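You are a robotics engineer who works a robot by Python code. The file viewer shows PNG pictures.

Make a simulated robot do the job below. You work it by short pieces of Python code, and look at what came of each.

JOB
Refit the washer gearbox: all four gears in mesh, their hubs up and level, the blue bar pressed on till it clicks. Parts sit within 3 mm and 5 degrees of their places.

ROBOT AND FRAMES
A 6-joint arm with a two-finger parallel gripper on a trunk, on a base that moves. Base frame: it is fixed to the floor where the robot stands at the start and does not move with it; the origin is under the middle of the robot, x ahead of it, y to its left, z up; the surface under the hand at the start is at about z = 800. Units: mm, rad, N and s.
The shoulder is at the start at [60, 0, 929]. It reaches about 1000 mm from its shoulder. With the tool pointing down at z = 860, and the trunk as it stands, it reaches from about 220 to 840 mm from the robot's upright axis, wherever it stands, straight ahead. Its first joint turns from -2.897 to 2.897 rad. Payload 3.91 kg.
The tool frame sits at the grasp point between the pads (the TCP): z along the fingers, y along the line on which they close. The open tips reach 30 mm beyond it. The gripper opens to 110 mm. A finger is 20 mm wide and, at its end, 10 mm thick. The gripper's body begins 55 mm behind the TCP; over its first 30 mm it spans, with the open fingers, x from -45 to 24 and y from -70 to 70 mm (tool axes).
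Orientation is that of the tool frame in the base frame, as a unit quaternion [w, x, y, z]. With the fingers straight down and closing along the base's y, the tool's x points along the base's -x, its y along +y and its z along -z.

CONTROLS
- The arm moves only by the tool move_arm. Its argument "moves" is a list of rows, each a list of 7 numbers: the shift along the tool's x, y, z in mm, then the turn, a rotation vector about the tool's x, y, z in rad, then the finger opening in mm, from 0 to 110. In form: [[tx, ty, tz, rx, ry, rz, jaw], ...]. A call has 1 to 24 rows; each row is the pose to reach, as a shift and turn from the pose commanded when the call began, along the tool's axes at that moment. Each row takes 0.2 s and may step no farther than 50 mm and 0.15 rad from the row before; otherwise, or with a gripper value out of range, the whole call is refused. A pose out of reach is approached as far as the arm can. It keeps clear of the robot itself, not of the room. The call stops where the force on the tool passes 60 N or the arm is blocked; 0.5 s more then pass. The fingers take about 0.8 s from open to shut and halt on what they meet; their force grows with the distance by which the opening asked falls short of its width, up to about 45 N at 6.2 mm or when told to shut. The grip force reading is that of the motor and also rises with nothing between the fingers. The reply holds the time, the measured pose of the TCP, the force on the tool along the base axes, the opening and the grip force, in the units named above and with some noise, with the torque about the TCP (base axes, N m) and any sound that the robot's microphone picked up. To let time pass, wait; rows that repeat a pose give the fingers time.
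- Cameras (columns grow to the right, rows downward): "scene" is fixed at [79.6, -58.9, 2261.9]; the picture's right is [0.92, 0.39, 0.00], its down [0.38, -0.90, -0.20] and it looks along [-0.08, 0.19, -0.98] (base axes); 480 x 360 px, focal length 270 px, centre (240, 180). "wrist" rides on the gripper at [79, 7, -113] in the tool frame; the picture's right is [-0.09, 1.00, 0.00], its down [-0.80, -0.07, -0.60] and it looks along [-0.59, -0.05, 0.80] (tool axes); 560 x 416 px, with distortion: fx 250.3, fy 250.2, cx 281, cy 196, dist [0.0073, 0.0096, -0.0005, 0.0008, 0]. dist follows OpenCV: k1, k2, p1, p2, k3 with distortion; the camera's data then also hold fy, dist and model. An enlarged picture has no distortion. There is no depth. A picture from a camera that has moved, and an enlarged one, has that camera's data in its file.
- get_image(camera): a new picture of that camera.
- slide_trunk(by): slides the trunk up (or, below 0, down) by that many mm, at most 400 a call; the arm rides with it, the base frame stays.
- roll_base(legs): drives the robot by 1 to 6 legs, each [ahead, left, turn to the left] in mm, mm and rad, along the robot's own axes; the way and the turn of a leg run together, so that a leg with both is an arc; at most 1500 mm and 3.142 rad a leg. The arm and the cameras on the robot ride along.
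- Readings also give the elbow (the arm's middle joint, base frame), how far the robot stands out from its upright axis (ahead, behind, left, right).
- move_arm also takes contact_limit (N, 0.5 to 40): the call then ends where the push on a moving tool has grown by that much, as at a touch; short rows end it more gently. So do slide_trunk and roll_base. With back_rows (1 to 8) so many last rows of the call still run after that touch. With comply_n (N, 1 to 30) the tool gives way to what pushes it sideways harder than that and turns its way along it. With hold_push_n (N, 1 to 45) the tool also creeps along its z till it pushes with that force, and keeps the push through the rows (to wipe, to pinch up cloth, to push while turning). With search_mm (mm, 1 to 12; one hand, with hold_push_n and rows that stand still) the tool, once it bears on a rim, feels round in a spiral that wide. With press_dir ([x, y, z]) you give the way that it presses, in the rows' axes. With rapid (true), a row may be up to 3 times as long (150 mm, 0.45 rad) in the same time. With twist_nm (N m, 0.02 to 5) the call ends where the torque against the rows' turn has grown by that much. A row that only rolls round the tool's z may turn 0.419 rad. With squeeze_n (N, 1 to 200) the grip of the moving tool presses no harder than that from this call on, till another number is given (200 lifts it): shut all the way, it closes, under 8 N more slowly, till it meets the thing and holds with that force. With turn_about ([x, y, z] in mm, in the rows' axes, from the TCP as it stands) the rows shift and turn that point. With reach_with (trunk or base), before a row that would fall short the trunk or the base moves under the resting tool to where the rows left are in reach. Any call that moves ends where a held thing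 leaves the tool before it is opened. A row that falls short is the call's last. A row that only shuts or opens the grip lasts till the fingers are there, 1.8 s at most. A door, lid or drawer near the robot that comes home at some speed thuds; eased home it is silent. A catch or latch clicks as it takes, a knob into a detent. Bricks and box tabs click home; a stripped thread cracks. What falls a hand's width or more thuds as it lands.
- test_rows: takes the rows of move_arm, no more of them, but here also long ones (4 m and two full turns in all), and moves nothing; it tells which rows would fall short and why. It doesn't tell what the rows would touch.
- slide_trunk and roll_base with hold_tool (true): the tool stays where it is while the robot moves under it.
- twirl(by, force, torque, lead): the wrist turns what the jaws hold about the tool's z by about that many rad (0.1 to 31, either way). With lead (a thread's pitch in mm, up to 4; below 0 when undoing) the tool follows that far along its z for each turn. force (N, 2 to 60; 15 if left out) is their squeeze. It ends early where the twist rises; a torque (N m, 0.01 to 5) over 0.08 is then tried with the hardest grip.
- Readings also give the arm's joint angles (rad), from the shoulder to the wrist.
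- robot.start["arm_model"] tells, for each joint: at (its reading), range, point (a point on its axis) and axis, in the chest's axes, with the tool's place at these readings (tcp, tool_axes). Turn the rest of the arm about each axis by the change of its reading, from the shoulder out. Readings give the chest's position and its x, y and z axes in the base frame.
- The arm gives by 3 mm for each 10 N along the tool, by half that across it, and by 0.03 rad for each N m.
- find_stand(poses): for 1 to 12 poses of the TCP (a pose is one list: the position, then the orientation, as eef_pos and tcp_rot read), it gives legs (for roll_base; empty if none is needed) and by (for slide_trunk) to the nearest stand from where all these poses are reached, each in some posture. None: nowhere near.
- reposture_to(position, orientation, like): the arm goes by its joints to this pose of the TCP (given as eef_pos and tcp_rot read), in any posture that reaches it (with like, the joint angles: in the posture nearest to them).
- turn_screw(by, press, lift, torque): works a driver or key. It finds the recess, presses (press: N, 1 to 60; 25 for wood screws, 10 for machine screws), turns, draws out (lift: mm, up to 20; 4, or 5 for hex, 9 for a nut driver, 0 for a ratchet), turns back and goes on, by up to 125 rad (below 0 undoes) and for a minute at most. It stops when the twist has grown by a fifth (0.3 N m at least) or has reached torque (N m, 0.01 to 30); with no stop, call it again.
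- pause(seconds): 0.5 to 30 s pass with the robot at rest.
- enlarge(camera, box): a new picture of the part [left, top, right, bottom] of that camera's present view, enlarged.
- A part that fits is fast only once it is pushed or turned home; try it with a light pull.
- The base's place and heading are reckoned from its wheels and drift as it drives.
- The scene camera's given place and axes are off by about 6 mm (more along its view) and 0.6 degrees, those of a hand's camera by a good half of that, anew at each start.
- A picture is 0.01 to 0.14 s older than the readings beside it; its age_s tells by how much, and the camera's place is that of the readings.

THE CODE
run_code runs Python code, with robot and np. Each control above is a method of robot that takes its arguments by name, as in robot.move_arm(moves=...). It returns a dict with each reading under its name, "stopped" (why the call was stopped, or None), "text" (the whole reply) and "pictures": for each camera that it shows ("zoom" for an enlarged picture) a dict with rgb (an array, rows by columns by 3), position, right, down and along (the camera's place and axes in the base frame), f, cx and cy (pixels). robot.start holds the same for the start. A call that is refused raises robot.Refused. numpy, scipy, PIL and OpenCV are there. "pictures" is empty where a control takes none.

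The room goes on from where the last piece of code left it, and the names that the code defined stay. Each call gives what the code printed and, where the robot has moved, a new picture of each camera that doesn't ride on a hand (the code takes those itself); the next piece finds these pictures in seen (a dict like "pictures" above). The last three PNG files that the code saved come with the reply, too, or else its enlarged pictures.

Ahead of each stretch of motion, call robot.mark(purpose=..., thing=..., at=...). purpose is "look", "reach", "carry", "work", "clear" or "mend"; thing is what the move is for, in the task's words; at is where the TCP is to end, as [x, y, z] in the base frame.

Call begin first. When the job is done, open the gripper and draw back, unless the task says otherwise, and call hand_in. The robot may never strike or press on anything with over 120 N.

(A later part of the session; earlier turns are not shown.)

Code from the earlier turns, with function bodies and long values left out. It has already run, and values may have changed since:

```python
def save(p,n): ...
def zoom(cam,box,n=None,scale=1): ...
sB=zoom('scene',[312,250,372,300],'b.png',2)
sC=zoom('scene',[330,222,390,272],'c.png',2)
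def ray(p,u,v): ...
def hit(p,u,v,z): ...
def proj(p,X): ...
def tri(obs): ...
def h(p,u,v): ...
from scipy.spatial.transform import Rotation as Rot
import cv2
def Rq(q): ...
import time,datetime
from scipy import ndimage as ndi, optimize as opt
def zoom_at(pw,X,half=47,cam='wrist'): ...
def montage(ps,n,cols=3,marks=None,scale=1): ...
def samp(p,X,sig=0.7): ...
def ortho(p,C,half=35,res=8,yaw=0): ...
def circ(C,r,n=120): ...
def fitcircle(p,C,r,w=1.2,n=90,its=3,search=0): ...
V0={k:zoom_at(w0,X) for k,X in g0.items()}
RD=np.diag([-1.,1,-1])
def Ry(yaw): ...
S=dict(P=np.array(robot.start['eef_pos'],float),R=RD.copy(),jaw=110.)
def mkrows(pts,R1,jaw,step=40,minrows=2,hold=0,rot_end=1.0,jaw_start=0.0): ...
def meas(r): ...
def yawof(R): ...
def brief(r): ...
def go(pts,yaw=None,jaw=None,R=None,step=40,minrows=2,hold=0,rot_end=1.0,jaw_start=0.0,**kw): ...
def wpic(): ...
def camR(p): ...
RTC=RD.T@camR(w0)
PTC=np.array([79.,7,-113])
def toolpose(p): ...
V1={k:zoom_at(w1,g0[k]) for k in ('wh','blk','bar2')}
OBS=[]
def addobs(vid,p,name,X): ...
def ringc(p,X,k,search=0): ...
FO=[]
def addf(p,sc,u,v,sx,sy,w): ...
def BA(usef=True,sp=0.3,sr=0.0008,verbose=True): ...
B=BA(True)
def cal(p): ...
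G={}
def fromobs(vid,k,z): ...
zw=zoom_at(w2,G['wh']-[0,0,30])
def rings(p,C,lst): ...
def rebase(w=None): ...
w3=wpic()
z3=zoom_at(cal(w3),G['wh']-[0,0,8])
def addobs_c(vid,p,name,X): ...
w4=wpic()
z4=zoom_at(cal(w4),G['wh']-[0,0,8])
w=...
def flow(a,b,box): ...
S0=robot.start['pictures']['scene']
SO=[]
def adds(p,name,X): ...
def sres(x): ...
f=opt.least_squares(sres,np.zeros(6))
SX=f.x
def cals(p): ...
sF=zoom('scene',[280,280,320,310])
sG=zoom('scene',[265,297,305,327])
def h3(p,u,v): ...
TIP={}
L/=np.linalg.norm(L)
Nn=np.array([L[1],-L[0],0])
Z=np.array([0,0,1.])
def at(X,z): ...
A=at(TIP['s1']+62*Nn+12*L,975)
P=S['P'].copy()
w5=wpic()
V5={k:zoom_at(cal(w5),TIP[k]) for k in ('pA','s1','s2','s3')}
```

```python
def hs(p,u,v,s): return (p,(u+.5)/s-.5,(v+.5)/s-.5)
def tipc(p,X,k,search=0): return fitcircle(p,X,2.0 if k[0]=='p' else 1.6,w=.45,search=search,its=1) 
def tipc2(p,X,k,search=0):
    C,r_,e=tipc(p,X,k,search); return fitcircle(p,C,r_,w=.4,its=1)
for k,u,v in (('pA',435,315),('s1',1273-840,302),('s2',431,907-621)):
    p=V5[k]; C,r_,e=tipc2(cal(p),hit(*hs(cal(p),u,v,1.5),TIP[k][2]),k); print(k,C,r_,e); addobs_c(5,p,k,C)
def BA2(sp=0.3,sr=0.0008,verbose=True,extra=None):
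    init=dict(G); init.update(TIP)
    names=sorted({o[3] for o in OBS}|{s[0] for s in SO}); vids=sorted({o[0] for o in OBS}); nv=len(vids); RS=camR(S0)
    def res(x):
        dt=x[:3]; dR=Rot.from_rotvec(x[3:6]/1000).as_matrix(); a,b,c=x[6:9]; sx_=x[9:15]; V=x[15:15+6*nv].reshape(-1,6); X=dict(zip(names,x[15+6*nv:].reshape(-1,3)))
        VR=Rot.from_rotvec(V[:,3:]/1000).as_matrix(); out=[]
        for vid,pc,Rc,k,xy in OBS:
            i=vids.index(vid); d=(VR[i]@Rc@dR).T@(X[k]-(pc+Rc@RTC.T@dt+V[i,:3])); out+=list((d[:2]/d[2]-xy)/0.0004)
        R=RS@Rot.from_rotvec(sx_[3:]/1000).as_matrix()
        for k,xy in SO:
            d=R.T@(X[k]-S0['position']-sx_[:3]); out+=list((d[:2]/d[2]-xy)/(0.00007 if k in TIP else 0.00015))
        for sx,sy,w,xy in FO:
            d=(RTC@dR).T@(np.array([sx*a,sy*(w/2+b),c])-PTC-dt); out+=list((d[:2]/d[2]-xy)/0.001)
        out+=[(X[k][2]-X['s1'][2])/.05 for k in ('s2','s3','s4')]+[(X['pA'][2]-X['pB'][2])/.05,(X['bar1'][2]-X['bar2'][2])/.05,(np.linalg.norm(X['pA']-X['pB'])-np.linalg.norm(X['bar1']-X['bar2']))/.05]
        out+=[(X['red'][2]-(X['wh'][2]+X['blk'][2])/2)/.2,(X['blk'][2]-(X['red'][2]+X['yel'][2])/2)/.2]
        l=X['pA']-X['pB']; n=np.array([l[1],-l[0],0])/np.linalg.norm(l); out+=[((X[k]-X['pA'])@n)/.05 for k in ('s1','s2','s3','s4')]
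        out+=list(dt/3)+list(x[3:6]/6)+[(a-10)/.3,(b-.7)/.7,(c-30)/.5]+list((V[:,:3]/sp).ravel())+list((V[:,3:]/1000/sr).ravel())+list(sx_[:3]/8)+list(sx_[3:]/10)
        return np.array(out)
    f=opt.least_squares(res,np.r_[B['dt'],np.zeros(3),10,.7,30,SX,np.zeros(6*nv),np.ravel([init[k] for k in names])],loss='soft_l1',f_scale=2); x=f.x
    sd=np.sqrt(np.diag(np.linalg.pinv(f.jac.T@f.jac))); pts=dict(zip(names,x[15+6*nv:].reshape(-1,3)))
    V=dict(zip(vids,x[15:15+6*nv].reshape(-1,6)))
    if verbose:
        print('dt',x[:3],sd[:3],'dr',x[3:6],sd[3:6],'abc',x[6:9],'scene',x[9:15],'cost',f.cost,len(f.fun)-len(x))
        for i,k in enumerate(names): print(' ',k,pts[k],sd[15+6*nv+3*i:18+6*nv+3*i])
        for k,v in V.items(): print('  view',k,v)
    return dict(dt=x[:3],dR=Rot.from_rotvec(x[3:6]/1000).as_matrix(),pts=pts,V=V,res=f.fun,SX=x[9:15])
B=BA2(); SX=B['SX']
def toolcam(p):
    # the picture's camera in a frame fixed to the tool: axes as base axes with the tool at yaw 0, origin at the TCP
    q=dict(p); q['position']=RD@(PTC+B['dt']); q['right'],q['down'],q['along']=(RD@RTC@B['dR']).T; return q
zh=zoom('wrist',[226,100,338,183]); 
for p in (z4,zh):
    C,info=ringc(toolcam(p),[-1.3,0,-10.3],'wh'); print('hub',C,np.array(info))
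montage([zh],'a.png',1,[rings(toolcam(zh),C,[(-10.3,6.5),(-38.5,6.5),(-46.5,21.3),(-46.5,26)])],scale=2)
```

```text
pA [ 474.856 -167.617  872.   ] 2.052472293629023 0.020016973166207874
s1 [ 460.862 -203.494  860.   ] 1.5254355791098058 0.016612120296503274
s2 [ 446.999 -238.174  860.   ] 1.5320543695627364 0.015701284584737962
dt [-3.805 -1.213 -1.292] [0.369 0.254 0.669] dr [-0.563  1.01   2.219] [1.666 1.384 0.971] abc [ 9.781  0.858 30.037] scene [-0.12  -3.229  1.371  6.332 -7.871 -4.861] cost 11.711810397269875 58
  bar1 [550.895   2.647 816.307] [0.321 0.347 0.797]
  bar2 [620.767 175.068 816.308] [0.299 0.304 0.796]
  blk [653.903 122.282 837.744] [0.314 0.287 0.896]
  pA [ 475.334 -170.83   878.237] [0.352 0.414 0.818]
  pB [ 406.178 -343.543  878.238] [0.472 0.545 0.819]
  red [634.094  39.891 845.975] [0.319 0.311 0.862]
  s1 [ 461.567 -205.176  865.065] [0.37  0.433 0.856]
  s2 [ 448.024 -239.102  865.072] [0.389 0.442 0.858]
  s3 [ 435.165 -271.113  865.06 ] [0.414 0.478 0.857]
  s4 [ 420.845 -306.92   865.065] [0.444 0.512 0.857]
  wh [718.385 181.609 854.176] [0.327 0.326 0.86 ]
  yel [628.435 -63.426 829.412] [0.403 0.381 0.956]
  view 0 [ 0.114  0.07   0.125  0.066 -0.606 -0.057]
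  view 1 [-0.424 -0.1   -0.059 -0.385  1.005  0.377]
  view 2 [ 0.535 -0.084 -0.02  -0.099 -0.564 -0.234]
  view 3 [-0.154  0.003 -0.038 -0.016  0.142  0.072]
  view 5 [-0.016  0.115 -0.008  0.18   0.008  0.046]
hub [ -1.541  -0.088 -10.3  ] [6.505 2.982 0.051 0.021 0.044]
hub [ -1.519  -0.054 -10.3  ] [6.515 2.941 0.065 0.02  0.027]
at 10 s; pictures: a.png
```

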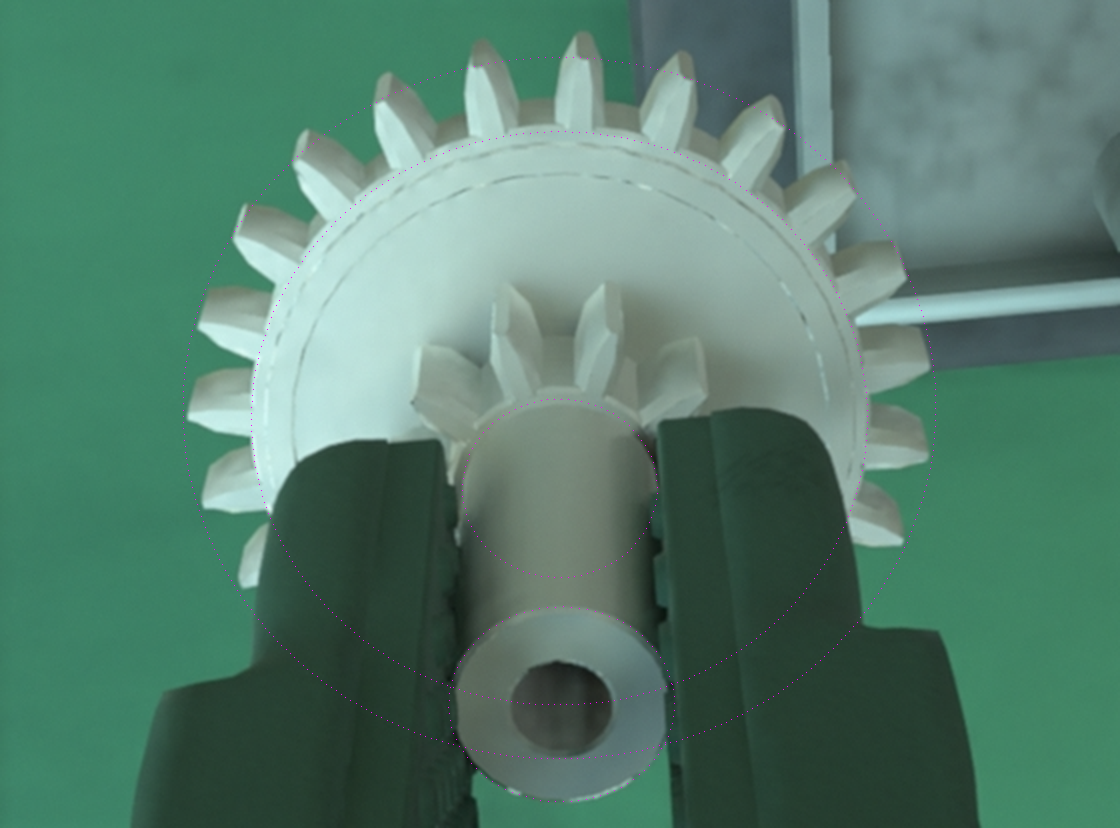

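```python
def upd():
    global SX,L,Nn
    SX=B['SX']
    for k in TIP: TIP[k]=B['pts'][k]
    for k in G: G[k]=B['pts'][k]
    L=TIP['pA']-TIP['pB']; L[2]=0; L/=np.linalg.norm(L); Nn=np.array([L[1],-L[0],0])
upd(); YL=np.arctan2(L[1],L[0]); print(np.degrees(YL))
HB=RD@np.array([-1.52,-0.07,-52.5])   # bore's lower end in tool axes
rebase(w5)
T=TIP['s1']+5*Z-S['R']@HB
r=go([at(T+10*Nn,945),T],step=22)
w6=wpic(); P,R=toolpose(w6); print(P,R[:,2],'bore-tip',P+R@HB-TIP['s1'])
V6={k:zoom_at(cal(w6),TIP[k]) for k in ('s2','s3')}; mk=[]
for k,p in V6.items():
    C,r_,e=tipc2(cal(p),TIP[k],k,search=1); print(k,C-TIP[k],r_,e); mk.append(proj(cal(p),circ(C,r_,30)))
montage(list(V6.values()),'b.png',2,mk,scale=1.5); save(w6,'a.png')
```

```text
68.17849761218868
tool [ 525.48  -215.583  975.905] yaw 67.86 z [-0.005 -0.    -1.   ] d [ 1.399 -0.111  0.905]
t 11.5 pos [ 461.8 -204.8  921.4] cmd [ 462.071 -203.74   922.565] yaw 67.73 z [-0.004 -0.001 -1.   ] F [0.5, 0.2, -0.2] M [0.02, 0.01, 0.0] w 11.6 24.7 stop None
[ 462.341 -201.928  921.92 ] [-0.005  0.002 -1.   ] bore-tip [-0.011  1.895  4.357]
s2 [-1.049  1.251  0.   ] 1.482760213036058 0.010158381148086648
s3 [-0.922  1.433  0.   ] 1.4949521456855341 0.007232353298316951
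at 11 s; pictures: scene, b.png, a.png
```

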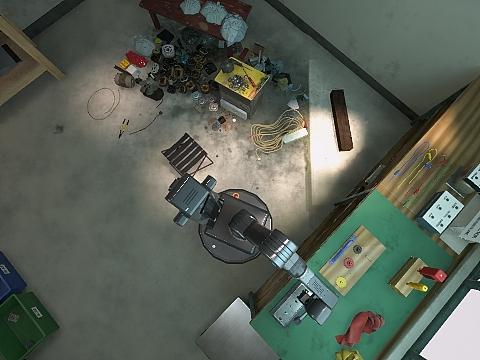

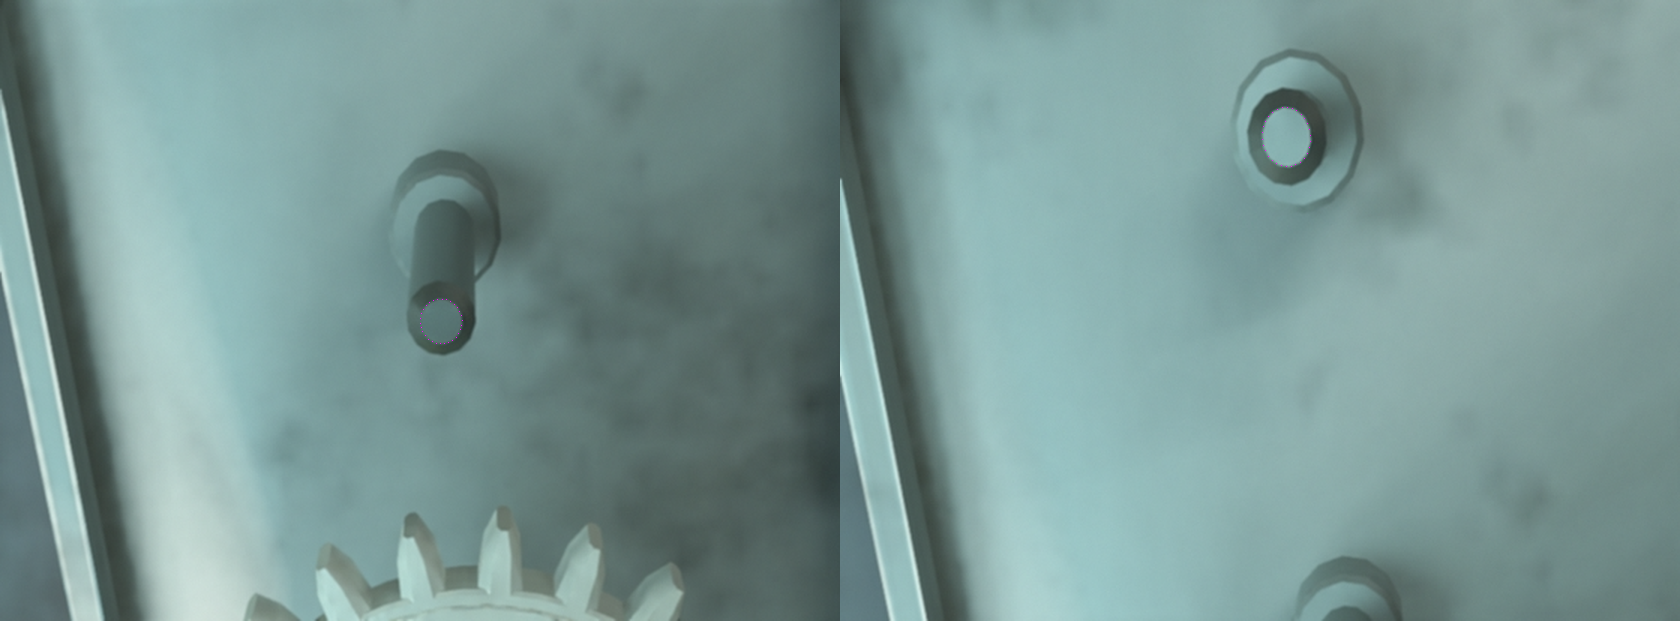

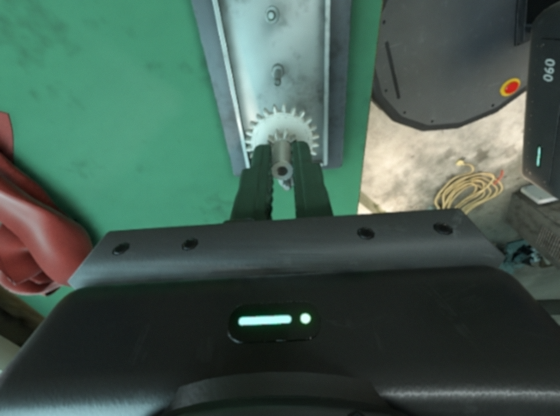

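```python
for k,p in V6.items():
    C,r_,e=tipc2(cal(p),TIP[k]+[-1,1.3,0],k); addobs_c(6,p,k,C)
def vpose(w,vid):
    P,R=toolpose(w); v=B['V'][vid]; dR=Rot.from_rotvec(v[3:]/1000).as_matrix(); c=cal(w)['position']; return c+v[:3]+dR@(P-c),dR@R
for sp,sr in ((.3,.0008),(.6,.002)):
    B=BA2(sp,sr); P,R=vpose(w6,6); print('bore-tip',P+R@HB-B['pts']['s1'],R[:,2])
upd()
```

```text
dt [-3.724 -1.248 -1.313] [0.369 0.251 0.668] dr [-0.971  1.07   3.39 ] [1.627 1.362 0.928] abc [ 9.78  0.87 30.03] scene [-0.03  -2.656  0.081  6.81  -7.346 -3.251] cost 17.44826322398946 62
  bar1 [550.613   3.072 816.402] [0.3   0.331 0.791]
  bar2 [620.708 175.242 816.402] [0.295 0.301 0.789]
  blk [653.769 122.427 837.809] [0.311 0.285 0.885]
  pA [ 474.916 -170.115  878.034] [0.296 0.378 0.762]
  pB [ 405.505 -342.569  878.032] [0.385 0.491 0.763]
  red [633.815  40.144 846.037] [0.307 0.306 0.853]
  s1 [ 461.093 -204.424  864.727] [0.307 0.395 0.774]
  s2 [ 447.474 -238.349  864.73 ] [0.32  0.407 0.773]
  s3 [ 434.612 -270.248  864.725] [0.336 0.429 0.775]
  s4 [ 420.22  -306.022  864.729] [0.362 0.464 0.775]
  wh [718.34  181.648 854.21 ] [0.327 0.325 0.854]
  yel [628.006 -63.045 829.472] [0.381 0.367 0.943]
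  view 0 [ 0.102  0.086  0.113  0.182 -0.553 -0.177]
  view 1 [-0.426 -0.098 -0.066 -0.364  1.007  0.329]
  view 2 [ 0.511 -0.045 -0.046 -0.031 -0.537 -0.314]
  view 3 [-0.202  0.047 -0.026  0.029  0.177  0.103]
  view 5 [-0.307  0.535 -0.051  0.604  0.44   0.038]
  view 6 [ 0.383 -0.507  0.078 -0.471 -0.419 -0.226]
bore-tip [0.929 0.55  4.754] [-0.005  0.001 -1.   ]
dt [-3.814 -1.119 -1.22 ] [0.479 0.376 0.698] dr [-0.805  0.373  2.813] [2.692 2.103 1.116] abc [ 9.774  0.842 30.031] scene [-0.31  -2.687 -0.242  6.613 -7.193 -3.54 ] cost 9.631380040837627 62
  bar1 [550.67    3.02  816.269] [0.437 0.449 0.982]
  bar2 [620.743 175.172 816.268] [0.468 0.479 0.982]
  blk [653.817 122.388 837.727] [0.465 0.439 1.064]
  pA [ 474.972 -170.177  877.991] [0.469 0.518 0.901]
  pB [ 405.62  -342.626  877.99 ] [0.604 0.685 0.902]
  red [633.861  40.104 845.933] [0.448 0.432 1.036]
  s1 [ 461.164 -204.476  864.756] [0.49  0.544 0.917]
  s2 [ 447.569 -238.378  864.761] [0.512 0.566 0.917]
  s3 [ 434.702 -270.299  864.753] [0.535 0.6   0.919]
  s4 [ 420.326 -306.066  864.757] [0.571 0.644 0.918]
  wh [718.354 181.643 854.086] [0.525 0.508 1.066]
  yel [628.034 -63.089 829.434] [0.524 0.478 1.131]
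  view 0 [ 0.077  0.157  0.058  0.685 -0.865 -0.512]
  view 1 [-0.372 -0.036 -0.084 -0.571  1.448  1.2  ]
  view 2 [ 0.43  -0.104  0.013 -0.146 -0.779 -0.455]
  view 3 [-0.18  -0.004 -0.05  -0.043  0.265  0.131]
  view 5 [-0.309  0.537 -0.253  0.88   0.693 -0.045]
  view 6 [ 0.369 -0.533  0.322 -0.815 -0.757 -0.788]
bore-tip [0.939 0.501 4.957] [-0.005  0.001 -1.   ]
at 11 s; pictures: none, as the robot has not moved
```

```python
P,R=vpose(w6,6); S['P']=P.copy(); e=P+R@HB-TIP['s1']
T=at(P-e,TIP['s1'][2]+52.5)
def rawmove(pts,jaw=None,R1=None,**kw):
    jaw=S['jaw'] if jaw is None else jaw; R1=S['R'] if R1 is None else R1; rv=Rot.from_matrix(S['R'].T@R1).as_rotvec().tolist()
    rows=[((np.asarray(p)-S['P'])@S['R']).tolist()+rv+[jaw] for p in pts]
    r=robot.move_arm(moves=rows,**kw)
    if r['stopped']: S['P']=meas(r)[0]
    else: S['P']=np.array(pts[-1],float)
    S['R']=R1; S['jaw']=jaw; brief(r); return r
r=rawmove([T+dz*Z for dz in (2.5,0,-2,-5,-10,-15,-20,-25,-30,-34,-36,-38,-40,-42,-44)],contact_limit=6)
print(r['text'])
w7=wpic(); P,R=toolpose(w7); print(P,R[:,2],'bore-tip',P+R@HB-TIP['s1'])
z7=zoom('wrist',[226,100,338,183]); C,info=ringc(toolcam(z7),[-1.3,0,-10.3],'wh'); print('hub',C,np.array(info))
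montage([w7,z7],'a.png',2,scale=1.5)
```

```text
t 15.1 pos [ 460.2 -205.3  877.1] cmd [ 460.2 -205.3  877.1] yaw 67.98 z [ 0.  0. -1.] F [1.9, -0.7, 0.0] M [-0.02, -0.07, -0.01] w 11.6 25.3 stop stopped in row 15: the force on the tool changed by as much as was asked; the commanded pose now lies on the row's line, as far along as the tool got
clock: 15.1
eef_pos: [460.2, -205.3, 877.1]
tcp_rot: [0.0, -0.559, 0.829, 0.0]
ft_force: [1.9, -0.7, 0.0]
moment: [-0.02, -0.07, -0.01]
gripper_width: 11.6
finger_force: 25.3
joint angles: [0.328, 0.529, 0.0, 1.635, 0.0, 0.977, -1.513]
elbow: [224.9, -56.6, 1323.9]
joints allow a turn about the tool's z of: [4.538, -1.396]
trunk travel left (down, up): [-344.0, 196.0]
robot x, y, heading: [-1.6, 1.4, -0.002]
stands out: [536.0, 280.0, 280.0, 302.0]
chest position: [0.3, -1.0, 929.9]
chest axes: [[1.0, -0.0001, -0.0011], [0.0001, 1.0, 0.0006], [0.0011, -0.0006, 1.0]]
stopped in row 15: the force on the tool changed by as much as was asked; the commanded pose now lies on the row's line, as far along as the tool got
[ 460.491 -204.326  877.458] [-0.001  0.003 -1.   ] bore-tip [ -1.248  -1.133 -39.802]
hub [ -1.562  -0.059 -10.3  ] [6.477 2.947 0.054 0.021 0.024]
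at 15 s; pictures: scene, a.png
```

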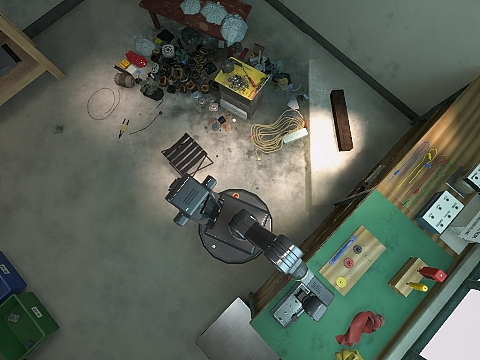

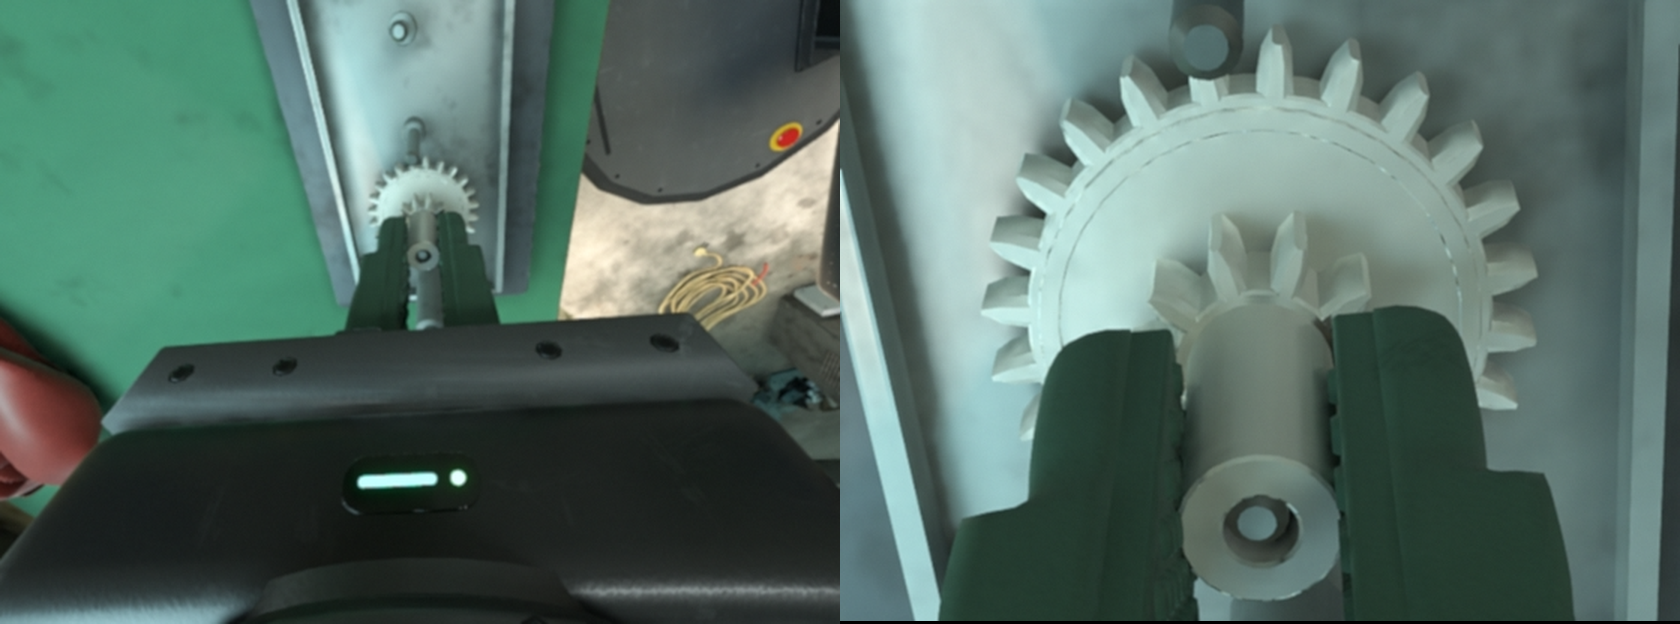

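```python
def tips_obs(w,vid,keys,show=None):
    ps=[];mk=[]
    for k in keys:
        p=zoom_at(cal(w),TIP[k]); C,r_,e=tipc2(cal(p),TIP[k],k,search=2); print(k,C-TIP[k],r_,e)
        if e<.04 and abs(r_-(2 if k[0]=='p' else 1.5))<.12: addobs_c(vid,p,k,C)
        else: print(' rejected')
        ps.append(p); mk.append(proj(cal(p),circ(C,r_,30)))
    if show: montage(ps,show,3,mk)
tips_obs(w7,7,('s1','s2','s3'),'b.png')
rebase(w7)
robot.mark(purpose='clear',thing='white gear',at=(S['P']+50*Z).tolist())
r=rawmove([S['P']],jaw=28)
w8=wpic(); print(toolpose(w8)[0]); tips_obs(w8,8,('s1','s2','s3'))
B=BA2(.5,.0015); upd()
def calv(p,vid):
    q=cal(p); v=B['V'][vid]; q['position']=q['position']+v[:3]; q['right'],q['down'],q['along']=(Rot.from_rotvec(v[3:]/1000).as_matrix()@camR(q)).T; return q
z8=zoom('wrist',[226,100,338,183]); 
C,info=ringc(calv(z8,8),TIP['s1']+1*Z,'wh',search=1); print(C-TIP['s1'],info)
def phase(p,C,z,N,rs,a0,a1):
    t=np.linspace(np.radians(a0),np.radians(a1),600); X=np.stack([np.stack([C[0]+r*np.cos(t),C[1]+r*np.sin(t),z+0*t],1) for r in rs]); return t,samp(p,X).mean(0)
def teeth(p,C,z,N,ph,r0,r1):
    a=np.radians(ph)+np.arange(N)*2*np.pi/N
    return proj(p,np.array([[C[0]+r*np.cos(t),C[1]+r*np.sin(t),z] for t in a for r in np.linspace(r0,r1,25)]))
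o=ortho(calv(z8,8),at(C,C[2]-28),20,16,YL-np.pi/2)
montage([z8,o],'a.png',2,scale=1.4)
```

```text
s1 [-0.58  -0.664  0.   ] 1.5191296382770694 0.013146301064468346
s2 [-1.575  1.573  0.   ] 1.507597802657598 0.18649280072440244
 rejected
s3 [-0.674 -1.107  0.   ] 1.5103121419398486 0.01228156188064633
tool [ 460.491 -204.326  877.458] yaw 67.88 z [-0.001  0.003 -1.   ] d [0.291 0.974 0.358]
t 15.8 pos [ 459.4 -205.3  876.9] cmd [ 460.491 -204.326  877.458] yaw 67.98 z [-0.002 -0.001 -1.   ] F [-0.9, 0.6, -0.5] M [-0.02, 0.01, -0.02] w 28.1 0.0 stop None
[ 460.2   -203.341  878.447]
s1 [0.622 0.914 0.   ] 1.53536628692417 0.012812271071071524
s2 [-1.746  1.758  0.   ] 1.4575532806632865 0.12150530267978932
 rejected
s3 [ 0.153 -0.233  0.   ] 1.5272618932892483 0.011933550008550009
dt [-4.02  -1.219 -1.309] [0.427 0.317 0.684] dr [0.629 0.854 2.752] [2.219 1.762 0.993] abc [ 9.767  0.838 30.037] scene [-1.214 -2.061  0.573  5.724 -7.261 -4.032] cost 17.20260455036701 70
  bar1 [550.631   2.791 816.218] [0.353 0.361 0.897]
  bar2 [620.61  175.061 816.218] [0.39  0.404 0.896]
  blk [653.758 122.278 837.607] [0.396 0.371 0.978]
  pA [ 474.753 -170.5    878.615] [0.302 0.361 0.783]
  pB [ 405.493 -343.061  878.615] [0.39  0.458 0.784]
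  red [633.86   39.948 845.829] [0.377 0.36  0.952]
  s1 [ 460.966 -204.804  865.49 ] [0.312 0.372 0.782]
  s2 [ 447.385 -238.74   865.491] [0.325 0.381 0.783]
  s3 [ 434.541 -270.671  865.485] [0.338 0.397 0.783]
  s4 [ 420.183 -306.463  865.49 ] [0.366 0.433 0.783]
  wh [718.284 181.597 853.993] [0.447 0.438 0.977]
  yel [628.114 -63.337 829.282] [0.448 0.389 1.037]
  view 0 [ 0.135  0.095  0.169  0.154 -1.131 -0.302]
  view 1 [-0.368 -0.05  -0.046 -0.512  1.134  1.019]
  view 2 [ 0.409 -0.124 -0.045 -0.186 -0.633 -0.341]
  view 3 [-0.27  -0.068 -0.106 -0.14   0.326  0.136]
  view 5 [-0.414  0.356  0.248  0.885  0.835  0.165]
  view 6 [ 0.26  -0.848  0.775 -0.841 -0.5   -0.456]
  view 7 [ 0.449  0.645 -0.039  0.612 -0.461 -0.515]
  view 8 [-0.182 -0.077 -1.272 -0.597  0.463  0.248]
[-0.299  0.22   1.   ] (np.float64(6.533470424206333), np.float64(2.950752104827267), 0.03790020120138138, 0.019751644772269872, np.float64(0.011060076182708059))
at 16 s; pictures: scene, b.png, a.png
```

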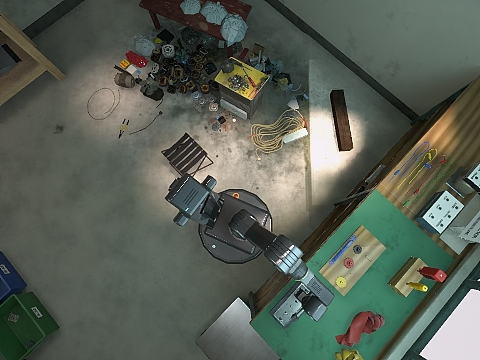

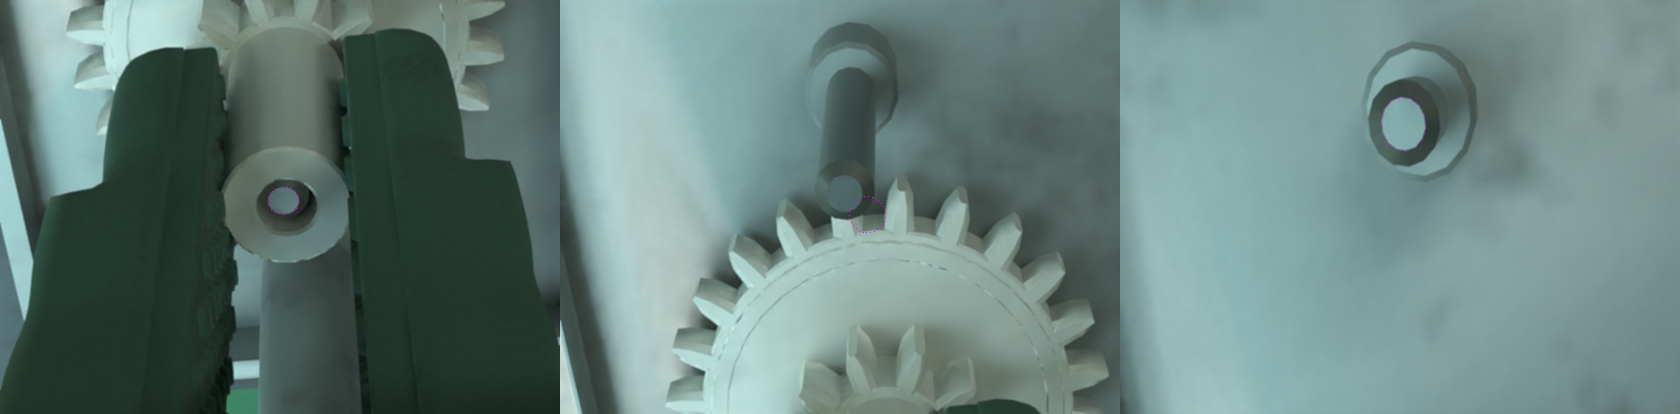

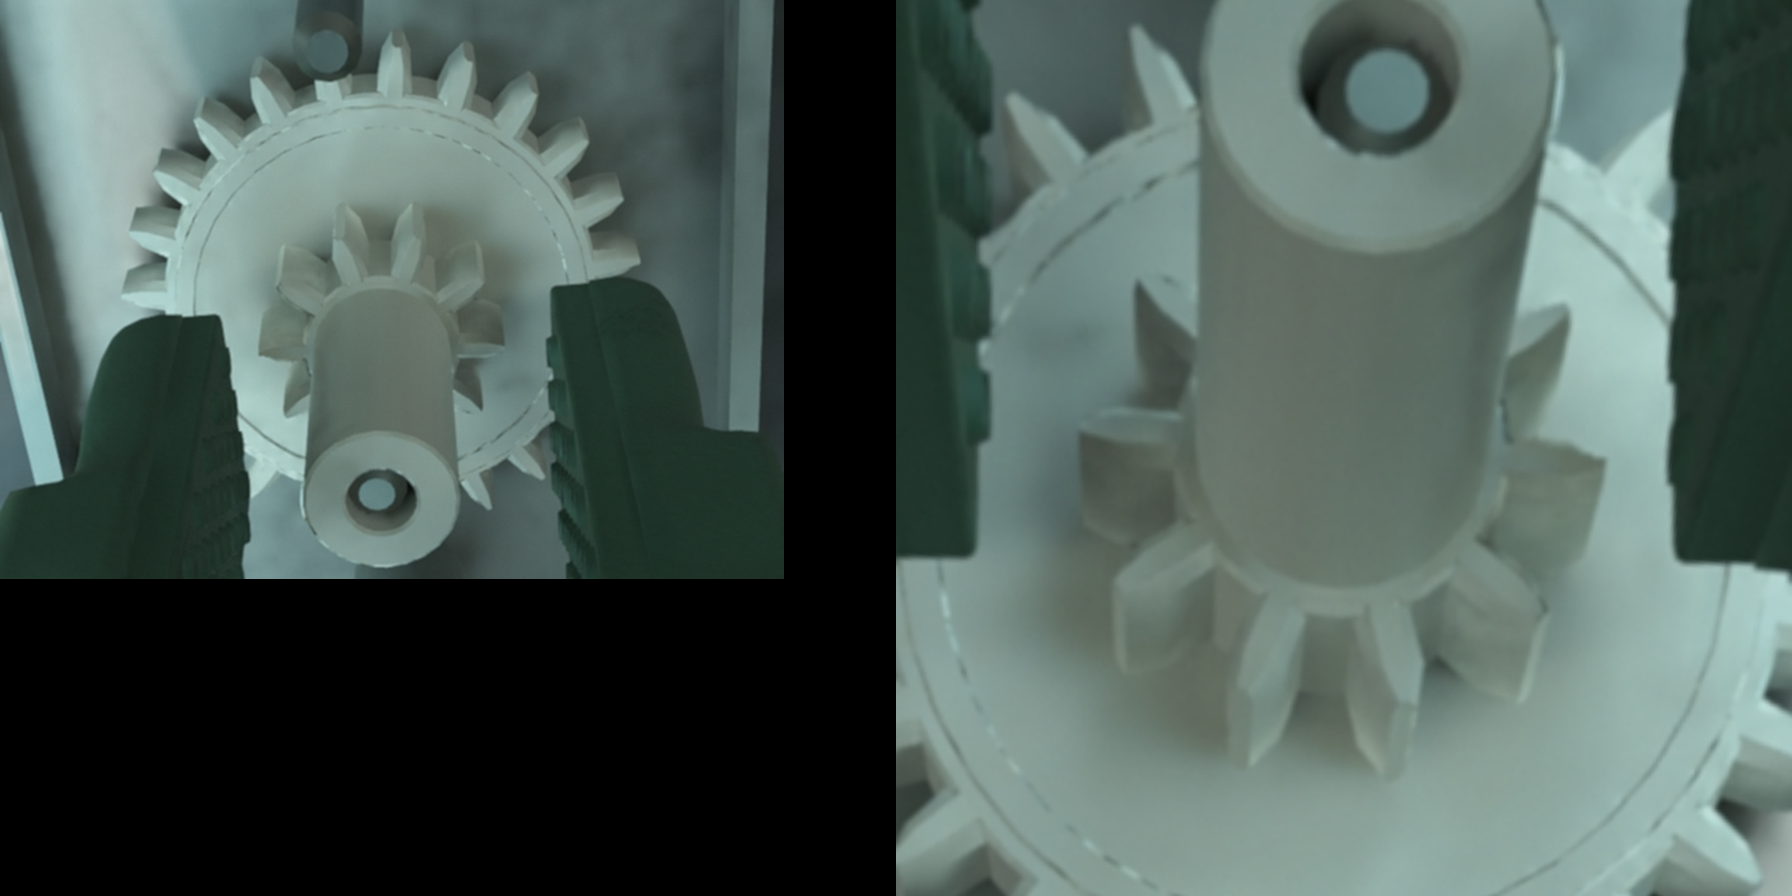

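```python
def zscan(p,C,r,zs,a0=0,a1=360):
    t=np.radians(np.linspace(a0,a1,120)); e=np.stack([np.cos(t),np.sin(t),0*t],1); Cs=np.array([at(C,z) for z in zs])
    d=np.linalg.norm(samp(p,Cs[:,None]+e*(r+.15))-samp(p,Cs[:,None]+e*(r-.15)),axis=-1); s=np.sqrt(d).mean(1)
    pk=[i for i in range(1,len(s)-1) if s[i]>s[i-1] and s[i]>s[i+1]]; pk.sort(key=lambda i:-s[i]); return [(round(float(zs[i]),2),round(float(s[i]),2)) for i in pk[:3]]
for k in ('s1','s2'): print(k,[zscan(calv(V5[k],5),TIP[k],r_,np.arange(815,850,.1)) for r_ in (4.7,5)])
print('pA',[zscan(calv(V5['pA'],5),TIP['pA'],r_,np.arange(855,875,.1)) for r_ in (6.2,6.5)])
def wphase(p,C,N,z,a0=0,a1=360):
    n=int(round((a1-a0)/(360/N))); a1=a0+n*360/N
    t=np.radians(np.linspace(a0,a1,n*30,endpoint=False)); I=samp(p,np.stack([np.stack([C[0]+r*np.cos(t),C[1]+r*np.sin(t),z+0*t],1) for r in (N+.4,N+.8,N+1.2)])).mean(0)
    col=np.median(samp(p,np.stack([C[0]+(N-6.5)*np.cos(t),C[1]+(N-6.5)*np.sin(t),z+0*t],1)),0)
    s=-np.linalg.norm(I/I.sum(1,keepdims=True)-col/col.sum(),axis=1); c=((s-s.mean())*np.exp(1j*N*t)).mean()
    return np.degrees(np.angle(c))/N, abs(c)/s.std()
NT={'wh':24,'red':26,'blk':21,'yel':28}
def wrap(a,N): P_=360/N; return (a+P_/2)%P_-P_/2
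for k,ps in (('red',[cal(V0['red']),cals(sB),cals(sC)]),('blk',[cal(V1['blk']),cals(sC)]),('yel',[cal(V0['yel']),cals(sB)])):
    for p in ps:
        a,q=wphase(p,G[k],NT[k],815); print(k,'tooth rel. to line',wrap(a-np.degrees(YL),NT[k]),q)
```

```text
s1 [[(824.7, 3.1), (822.5, 3.04), (832.3, 2.33)], [(823.5, 2.82), (826.6, 2.48), (833.0, 2.15)]]
s2 [[(832.5, 3.84), (823.3, 3.34), (834.8, 2.76)], [(825.1, 3.47), (833.2, 2.91), (831.3, 2.88)]]
pA [[(867.6, 4.17), (869.1, 3.37), (863.3, 2.26)], [(868.1, 4.81), (869.8, 3.1), (862.6, 2.83)]]
red tooth rel. to line 0.01997170640646928 0.1904780425761993
red tooth rel. to line -0.7208166964794707 0.4818828492087873
red tooth rel. to line -0.58736848021071 0.4879561291994803
blk tooth rel. to line -2.0926679275491313 0.33252456941330977
blk tooth rel. to line -2.302606536169849 0.2880249439614665
yel tooth rel. to line -1.2736739398081216 0.4480002659415914
yel tooth rel. to line -1.4011489163285393 0.4233622236521774
at 16 s; pictures: none, as the robot has not moved
```

```python
S['P']=vpose(w8,8)[0]; print(S['P'])
T=G['red']+14*Z; P=S['P'].copy()
robot.mark(purpose='reach',thing='red gear',at=T.tolist())
r=go([at(P,905),at(P+(T-P)*.12,935),at(P+(T-P)*.55,945),at(P+(T-P)*.95,915),at(T,888),T],yaw=YL-np.radians(2),jaw=28,step=28,rot_end=.7)
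w9=wpic(); P,R=toolpose(w9); print(P)
z9=zoom('wrist',[226,100,338,183]); C,info=ringc(toolcam(z9),[0,0,-14],'red',search=3); print('hub',C,np.array(info))
montage([w9,z9],'a.png',2,[None,proj(toolcam(z9),circ(C,6.5))],scale=1.5)
```

```text
[ 459.949 -203.478  877.118]
t 19.7 pos [633.2  37.8 860.1] cmd [633.86   39.948 859.829] yaw 66.33 z [-0.001 -0.003 -1.   ] F [0.1, -0.5, 0.1] M [0.03, 0.01, 0.01] w 28.1 0.1 stop None
[632.902  38.552 861.241]
hub [  0.558  -0.522 -14.   ] [6.497 2.951 0.024 0.022 0.039]
at 20 s; pictures: scene, a.png
```

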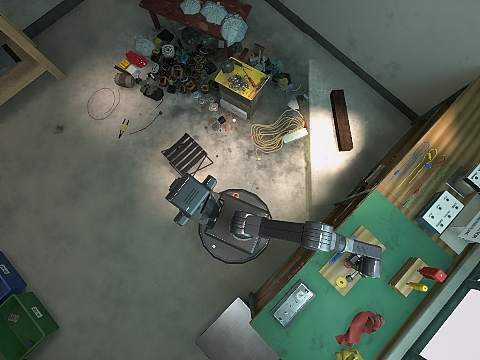

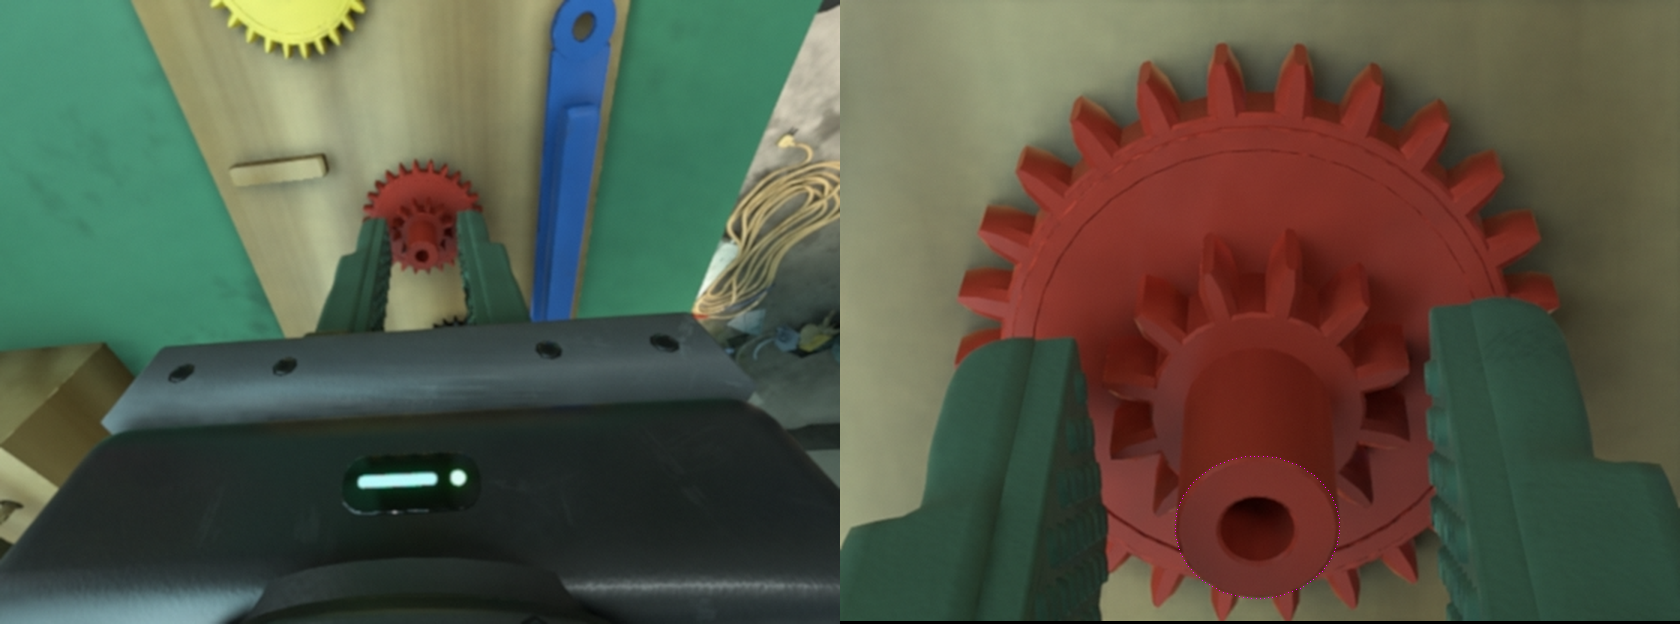

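```python
def addobs_t(vid,p,name,X):
    q=toolcam(p); d=camR(q).T@(np.asarray(X)-q['position']); OBS.append((vid,p['position'].copy(),camR(p),name,d[:2]/d[2]))
addobs_t(9,z9,'red',C)
p=zoom_at(cal(w9),G['bar1']); Cb,info=ringc(cal(p),G['bar1'],'bar1',search=2); print(Cb-G['bar1'],np.array(info)); addobs_c(9,p,'bar1',Cb); zb9=p
zb9b=zoom_at(cal(w9),G['bar1']+30*L+5*Z)
r=rawmove([S['P']],jaw=0,squeeze_n=30)
z10=zoom('wrist',[226,100,338,183]); C,info=ringc(toolcam(z10),[0,0,-14],'red',search=3); print('hub',C,np.array(info))
def teethmk(p,C,N,ph,z):
    return teeth(p,C,z,N,ph,N-2.7,N-.5)
a,q=wphase(toolcam(z10),C,26,-14-28-2.5,100,260); print('phase',a,q)
def omarks(N,ph,r0,r1,half,res):
    a=np.radians(ph)+np.arange(N)*2*np.pi/N
    return np.array([[(half+r*np.cos(t))*res-.5,(half-r*np.sin(t))*res-.5] for t in a for r in np.linspace(r0,r1,60)]+[[(half+r0*np.cos(t))*res-.5,(half-r0*np.sin(t))*res-.5] for t in np.linspace(0,6.283,300)])
o=ortho(toolcam(z10),at(C,-42),32,13,0)
montage([z10,o],'a.png',2,[None,omarks(26,a,23.3,28,32,13)]); Cred=C
```

```text
[-0.574 -0.887  0.   ] [10.237  3.985  0.042  0.018  0.057]
t 21.0 pos [633.8  36.6 860.9] cmd [633.86   39.948 859.829] yaw 66.33 z [-0.002 -0.004 -1.   ] F [0.3, 0.4, 1.9] M [0.02, -0.02, 0.03] w 12.2 25.1 stop None
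hub [ -0.269  -0.012 -14.   ] [6.439 2.922 0.046 0.019 0.048]
phase 1.0628698736082076 0.6349375446973705
at 21 s; pictures: scene, a.png
```

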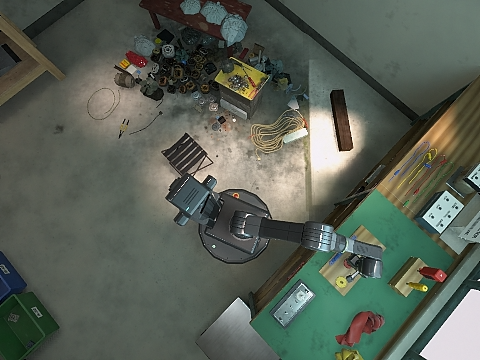

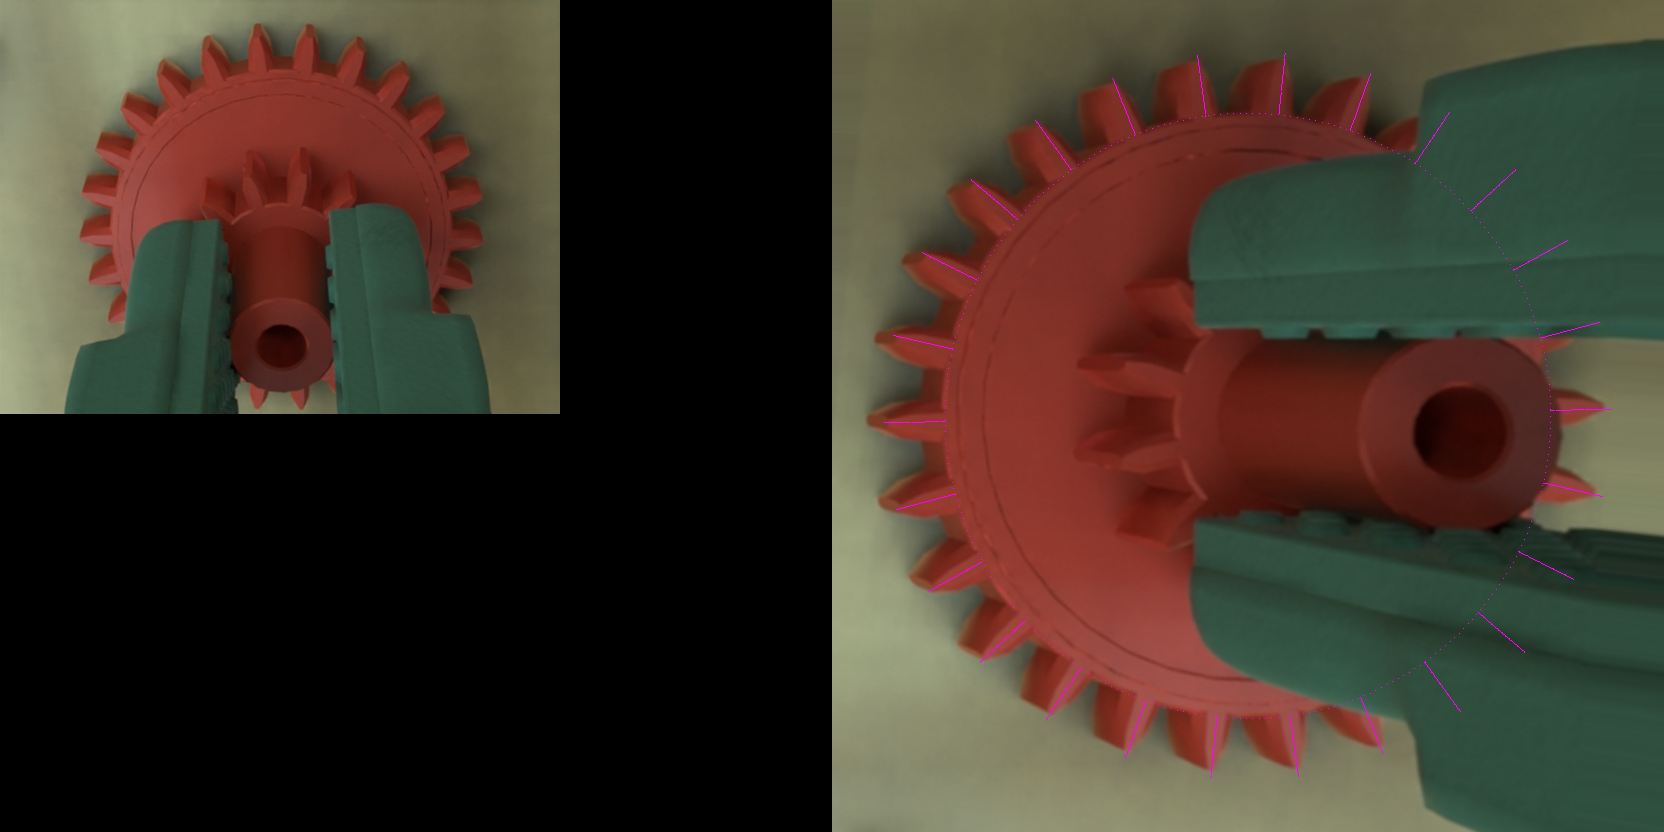

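```python
B=BA2(.5,.0015,verbose=False); upd(); print(vpose(w9,9)[0],S['P'])
S['P']=(S['P']+vpose(w9,9)[0])/2
HB=RD@np.array([0.1,-0.05,-14.7-34]); R1=Ry(YL+np.radians(.35))
T=TIP['s2']+5*Z-R1@HB; P=S['P'].copy()
robot.mark(purpose='carry',thing='red gear',at=(T-38*Z).tolist())
r=go([at(P,885),at(P+(T-P)*.12,925),at(P+(T-P)*.55,955),at(P+(T-P)*.95,943),T],R=R1,step=28)
w11=wpic(); print(toolpose(w11)[0])
def tips_obs(w,vid,keys,show=None):
    ps=[];mk=[]
    for k in keys:
        u,v=proj(cal(w),TIP[k])
        if v<3: print(k,'out of view'); continue
        p=zoom_at(cal(w),TIP[k]); best=None
        for s_ in (2,1,.5):
            C,r_,e=tipc2(cal(p),TIP[k],k,search=s_)
            if best is None or e<best[2]: best=(C,r_,e)
        C,r_,e=best; print(k,C-TIP[k],r_,e)
        if e<.04 and abs(r_-(2 if k[0]=='p' else 1.5))<.12: addobs_c(vid,p,k,C)
        else: print(' rejected')
        ps.append(p); mk.append(proj(cal(p),circ(C,r_,30)))
    if show: montage(ps,show,3,mk)
    return ps
V11=tips_obs(w11,11,('s3','s4'),'b.png')
z11=zoom('wrist',[226,100,338,183])
def groove(p,C,r,a0=95,a1=265,w=.9):
    C=np.array(C,float); t=np.radians(np.linspace(a0,a1,150)); e=np.stack([np.cos(t),np.sin(t),0*t],1)
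    for it in range(2):
        s=np.linspace(r-w,r+w,81); I=samp(p,C+e[:,None]*s[None,:,None]).sum(-1); Gd=ndi.gaussian_filter1d(I,5,axis=1,order=2,mode='nearest'); k=Gd[:,8:-8].argmax(1)+8; Q=C+e*s[k][:,None]
        f=opt.least_squares(lambda x:np.linalg.norm(Q[:,:2]-x[:2],axis=1)-x[2],[C[0],C[1],r],loss='cauchy',f_scale=.08); C[:2]=f.x[:2]; r=f.x[2]
    return C,r,float(np.median(abs(f.fun)))
print('blk v1',groove(calv(V1['blk'],1),at(G['blk'],G['blk'][2]-20),15.6,0,360))
print('wh v2',groove(calv(zw,2),at(G['wh'],G['wh'][2]-36),18.6,110,390))
for p in (z9,z10,z11):
    C,info=ringc(toolcam(p),[0,0,-14],'red',search=2); print('hub',C,np.array(info),groove(toolcam(p),at(C,-42),20.6))
montage([w11,z11],'a.png',2,scale=1.5)
```

```text
[632.975  39.281 860.804] [633.86   39.948 859.829]
t 25.1 pos [ 447.1 -242.3  917.5] cmd [ 447.301 -238.867  919.21 ] yaw 68.40 z [-0.002 -0.004 -1.   ] F [0.2, -0.4, -0.7] M [0.01, 0.0, 0.01] w 12.1 25.2 stop None
[ 447.647 -239.14   919.582]
s3 [-0.199  1.256  0.   ] 1.8376697611277186 0.07658272289260071
 rejected
s4 [-0.308  0.748  0.   ] 1.5115468964655252 0.01190405814314588
blk v1 (array([653.76 , 121.345, 818.394]), np.float64(15.713459811430376), 0.2599793669941928)
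wh v2 (array([717.965, 181.167, 818.772]), np.float64(18.425865522583248), 0.024241977614879673)
hub [  0.561  -0.492 -14.   ] [6.495 2.951 0.026 0.022 0.039] (array([  0.521,  -0.418, -42.   ]), np.float64(20.456486694499105), 0.02280156340619044)
hub [ -0.267   0.02  -14.   ] [6.436 2.922 0.039 0.019 0.051] (array([ -0.262,   0.041, -42.   ]), np.float64(20.34460174806808), 0.022540958480659512)
hub [ -0.265  -0.018 -14.   ] [6.41  2.945 0.085 0.05  0.037] (array([ -0.233,   0.052, -42.   ]), np.float64(20.36587893419061), 0.02275764789285084)
at 25 s; pictures: scene, b.png, a.png
```

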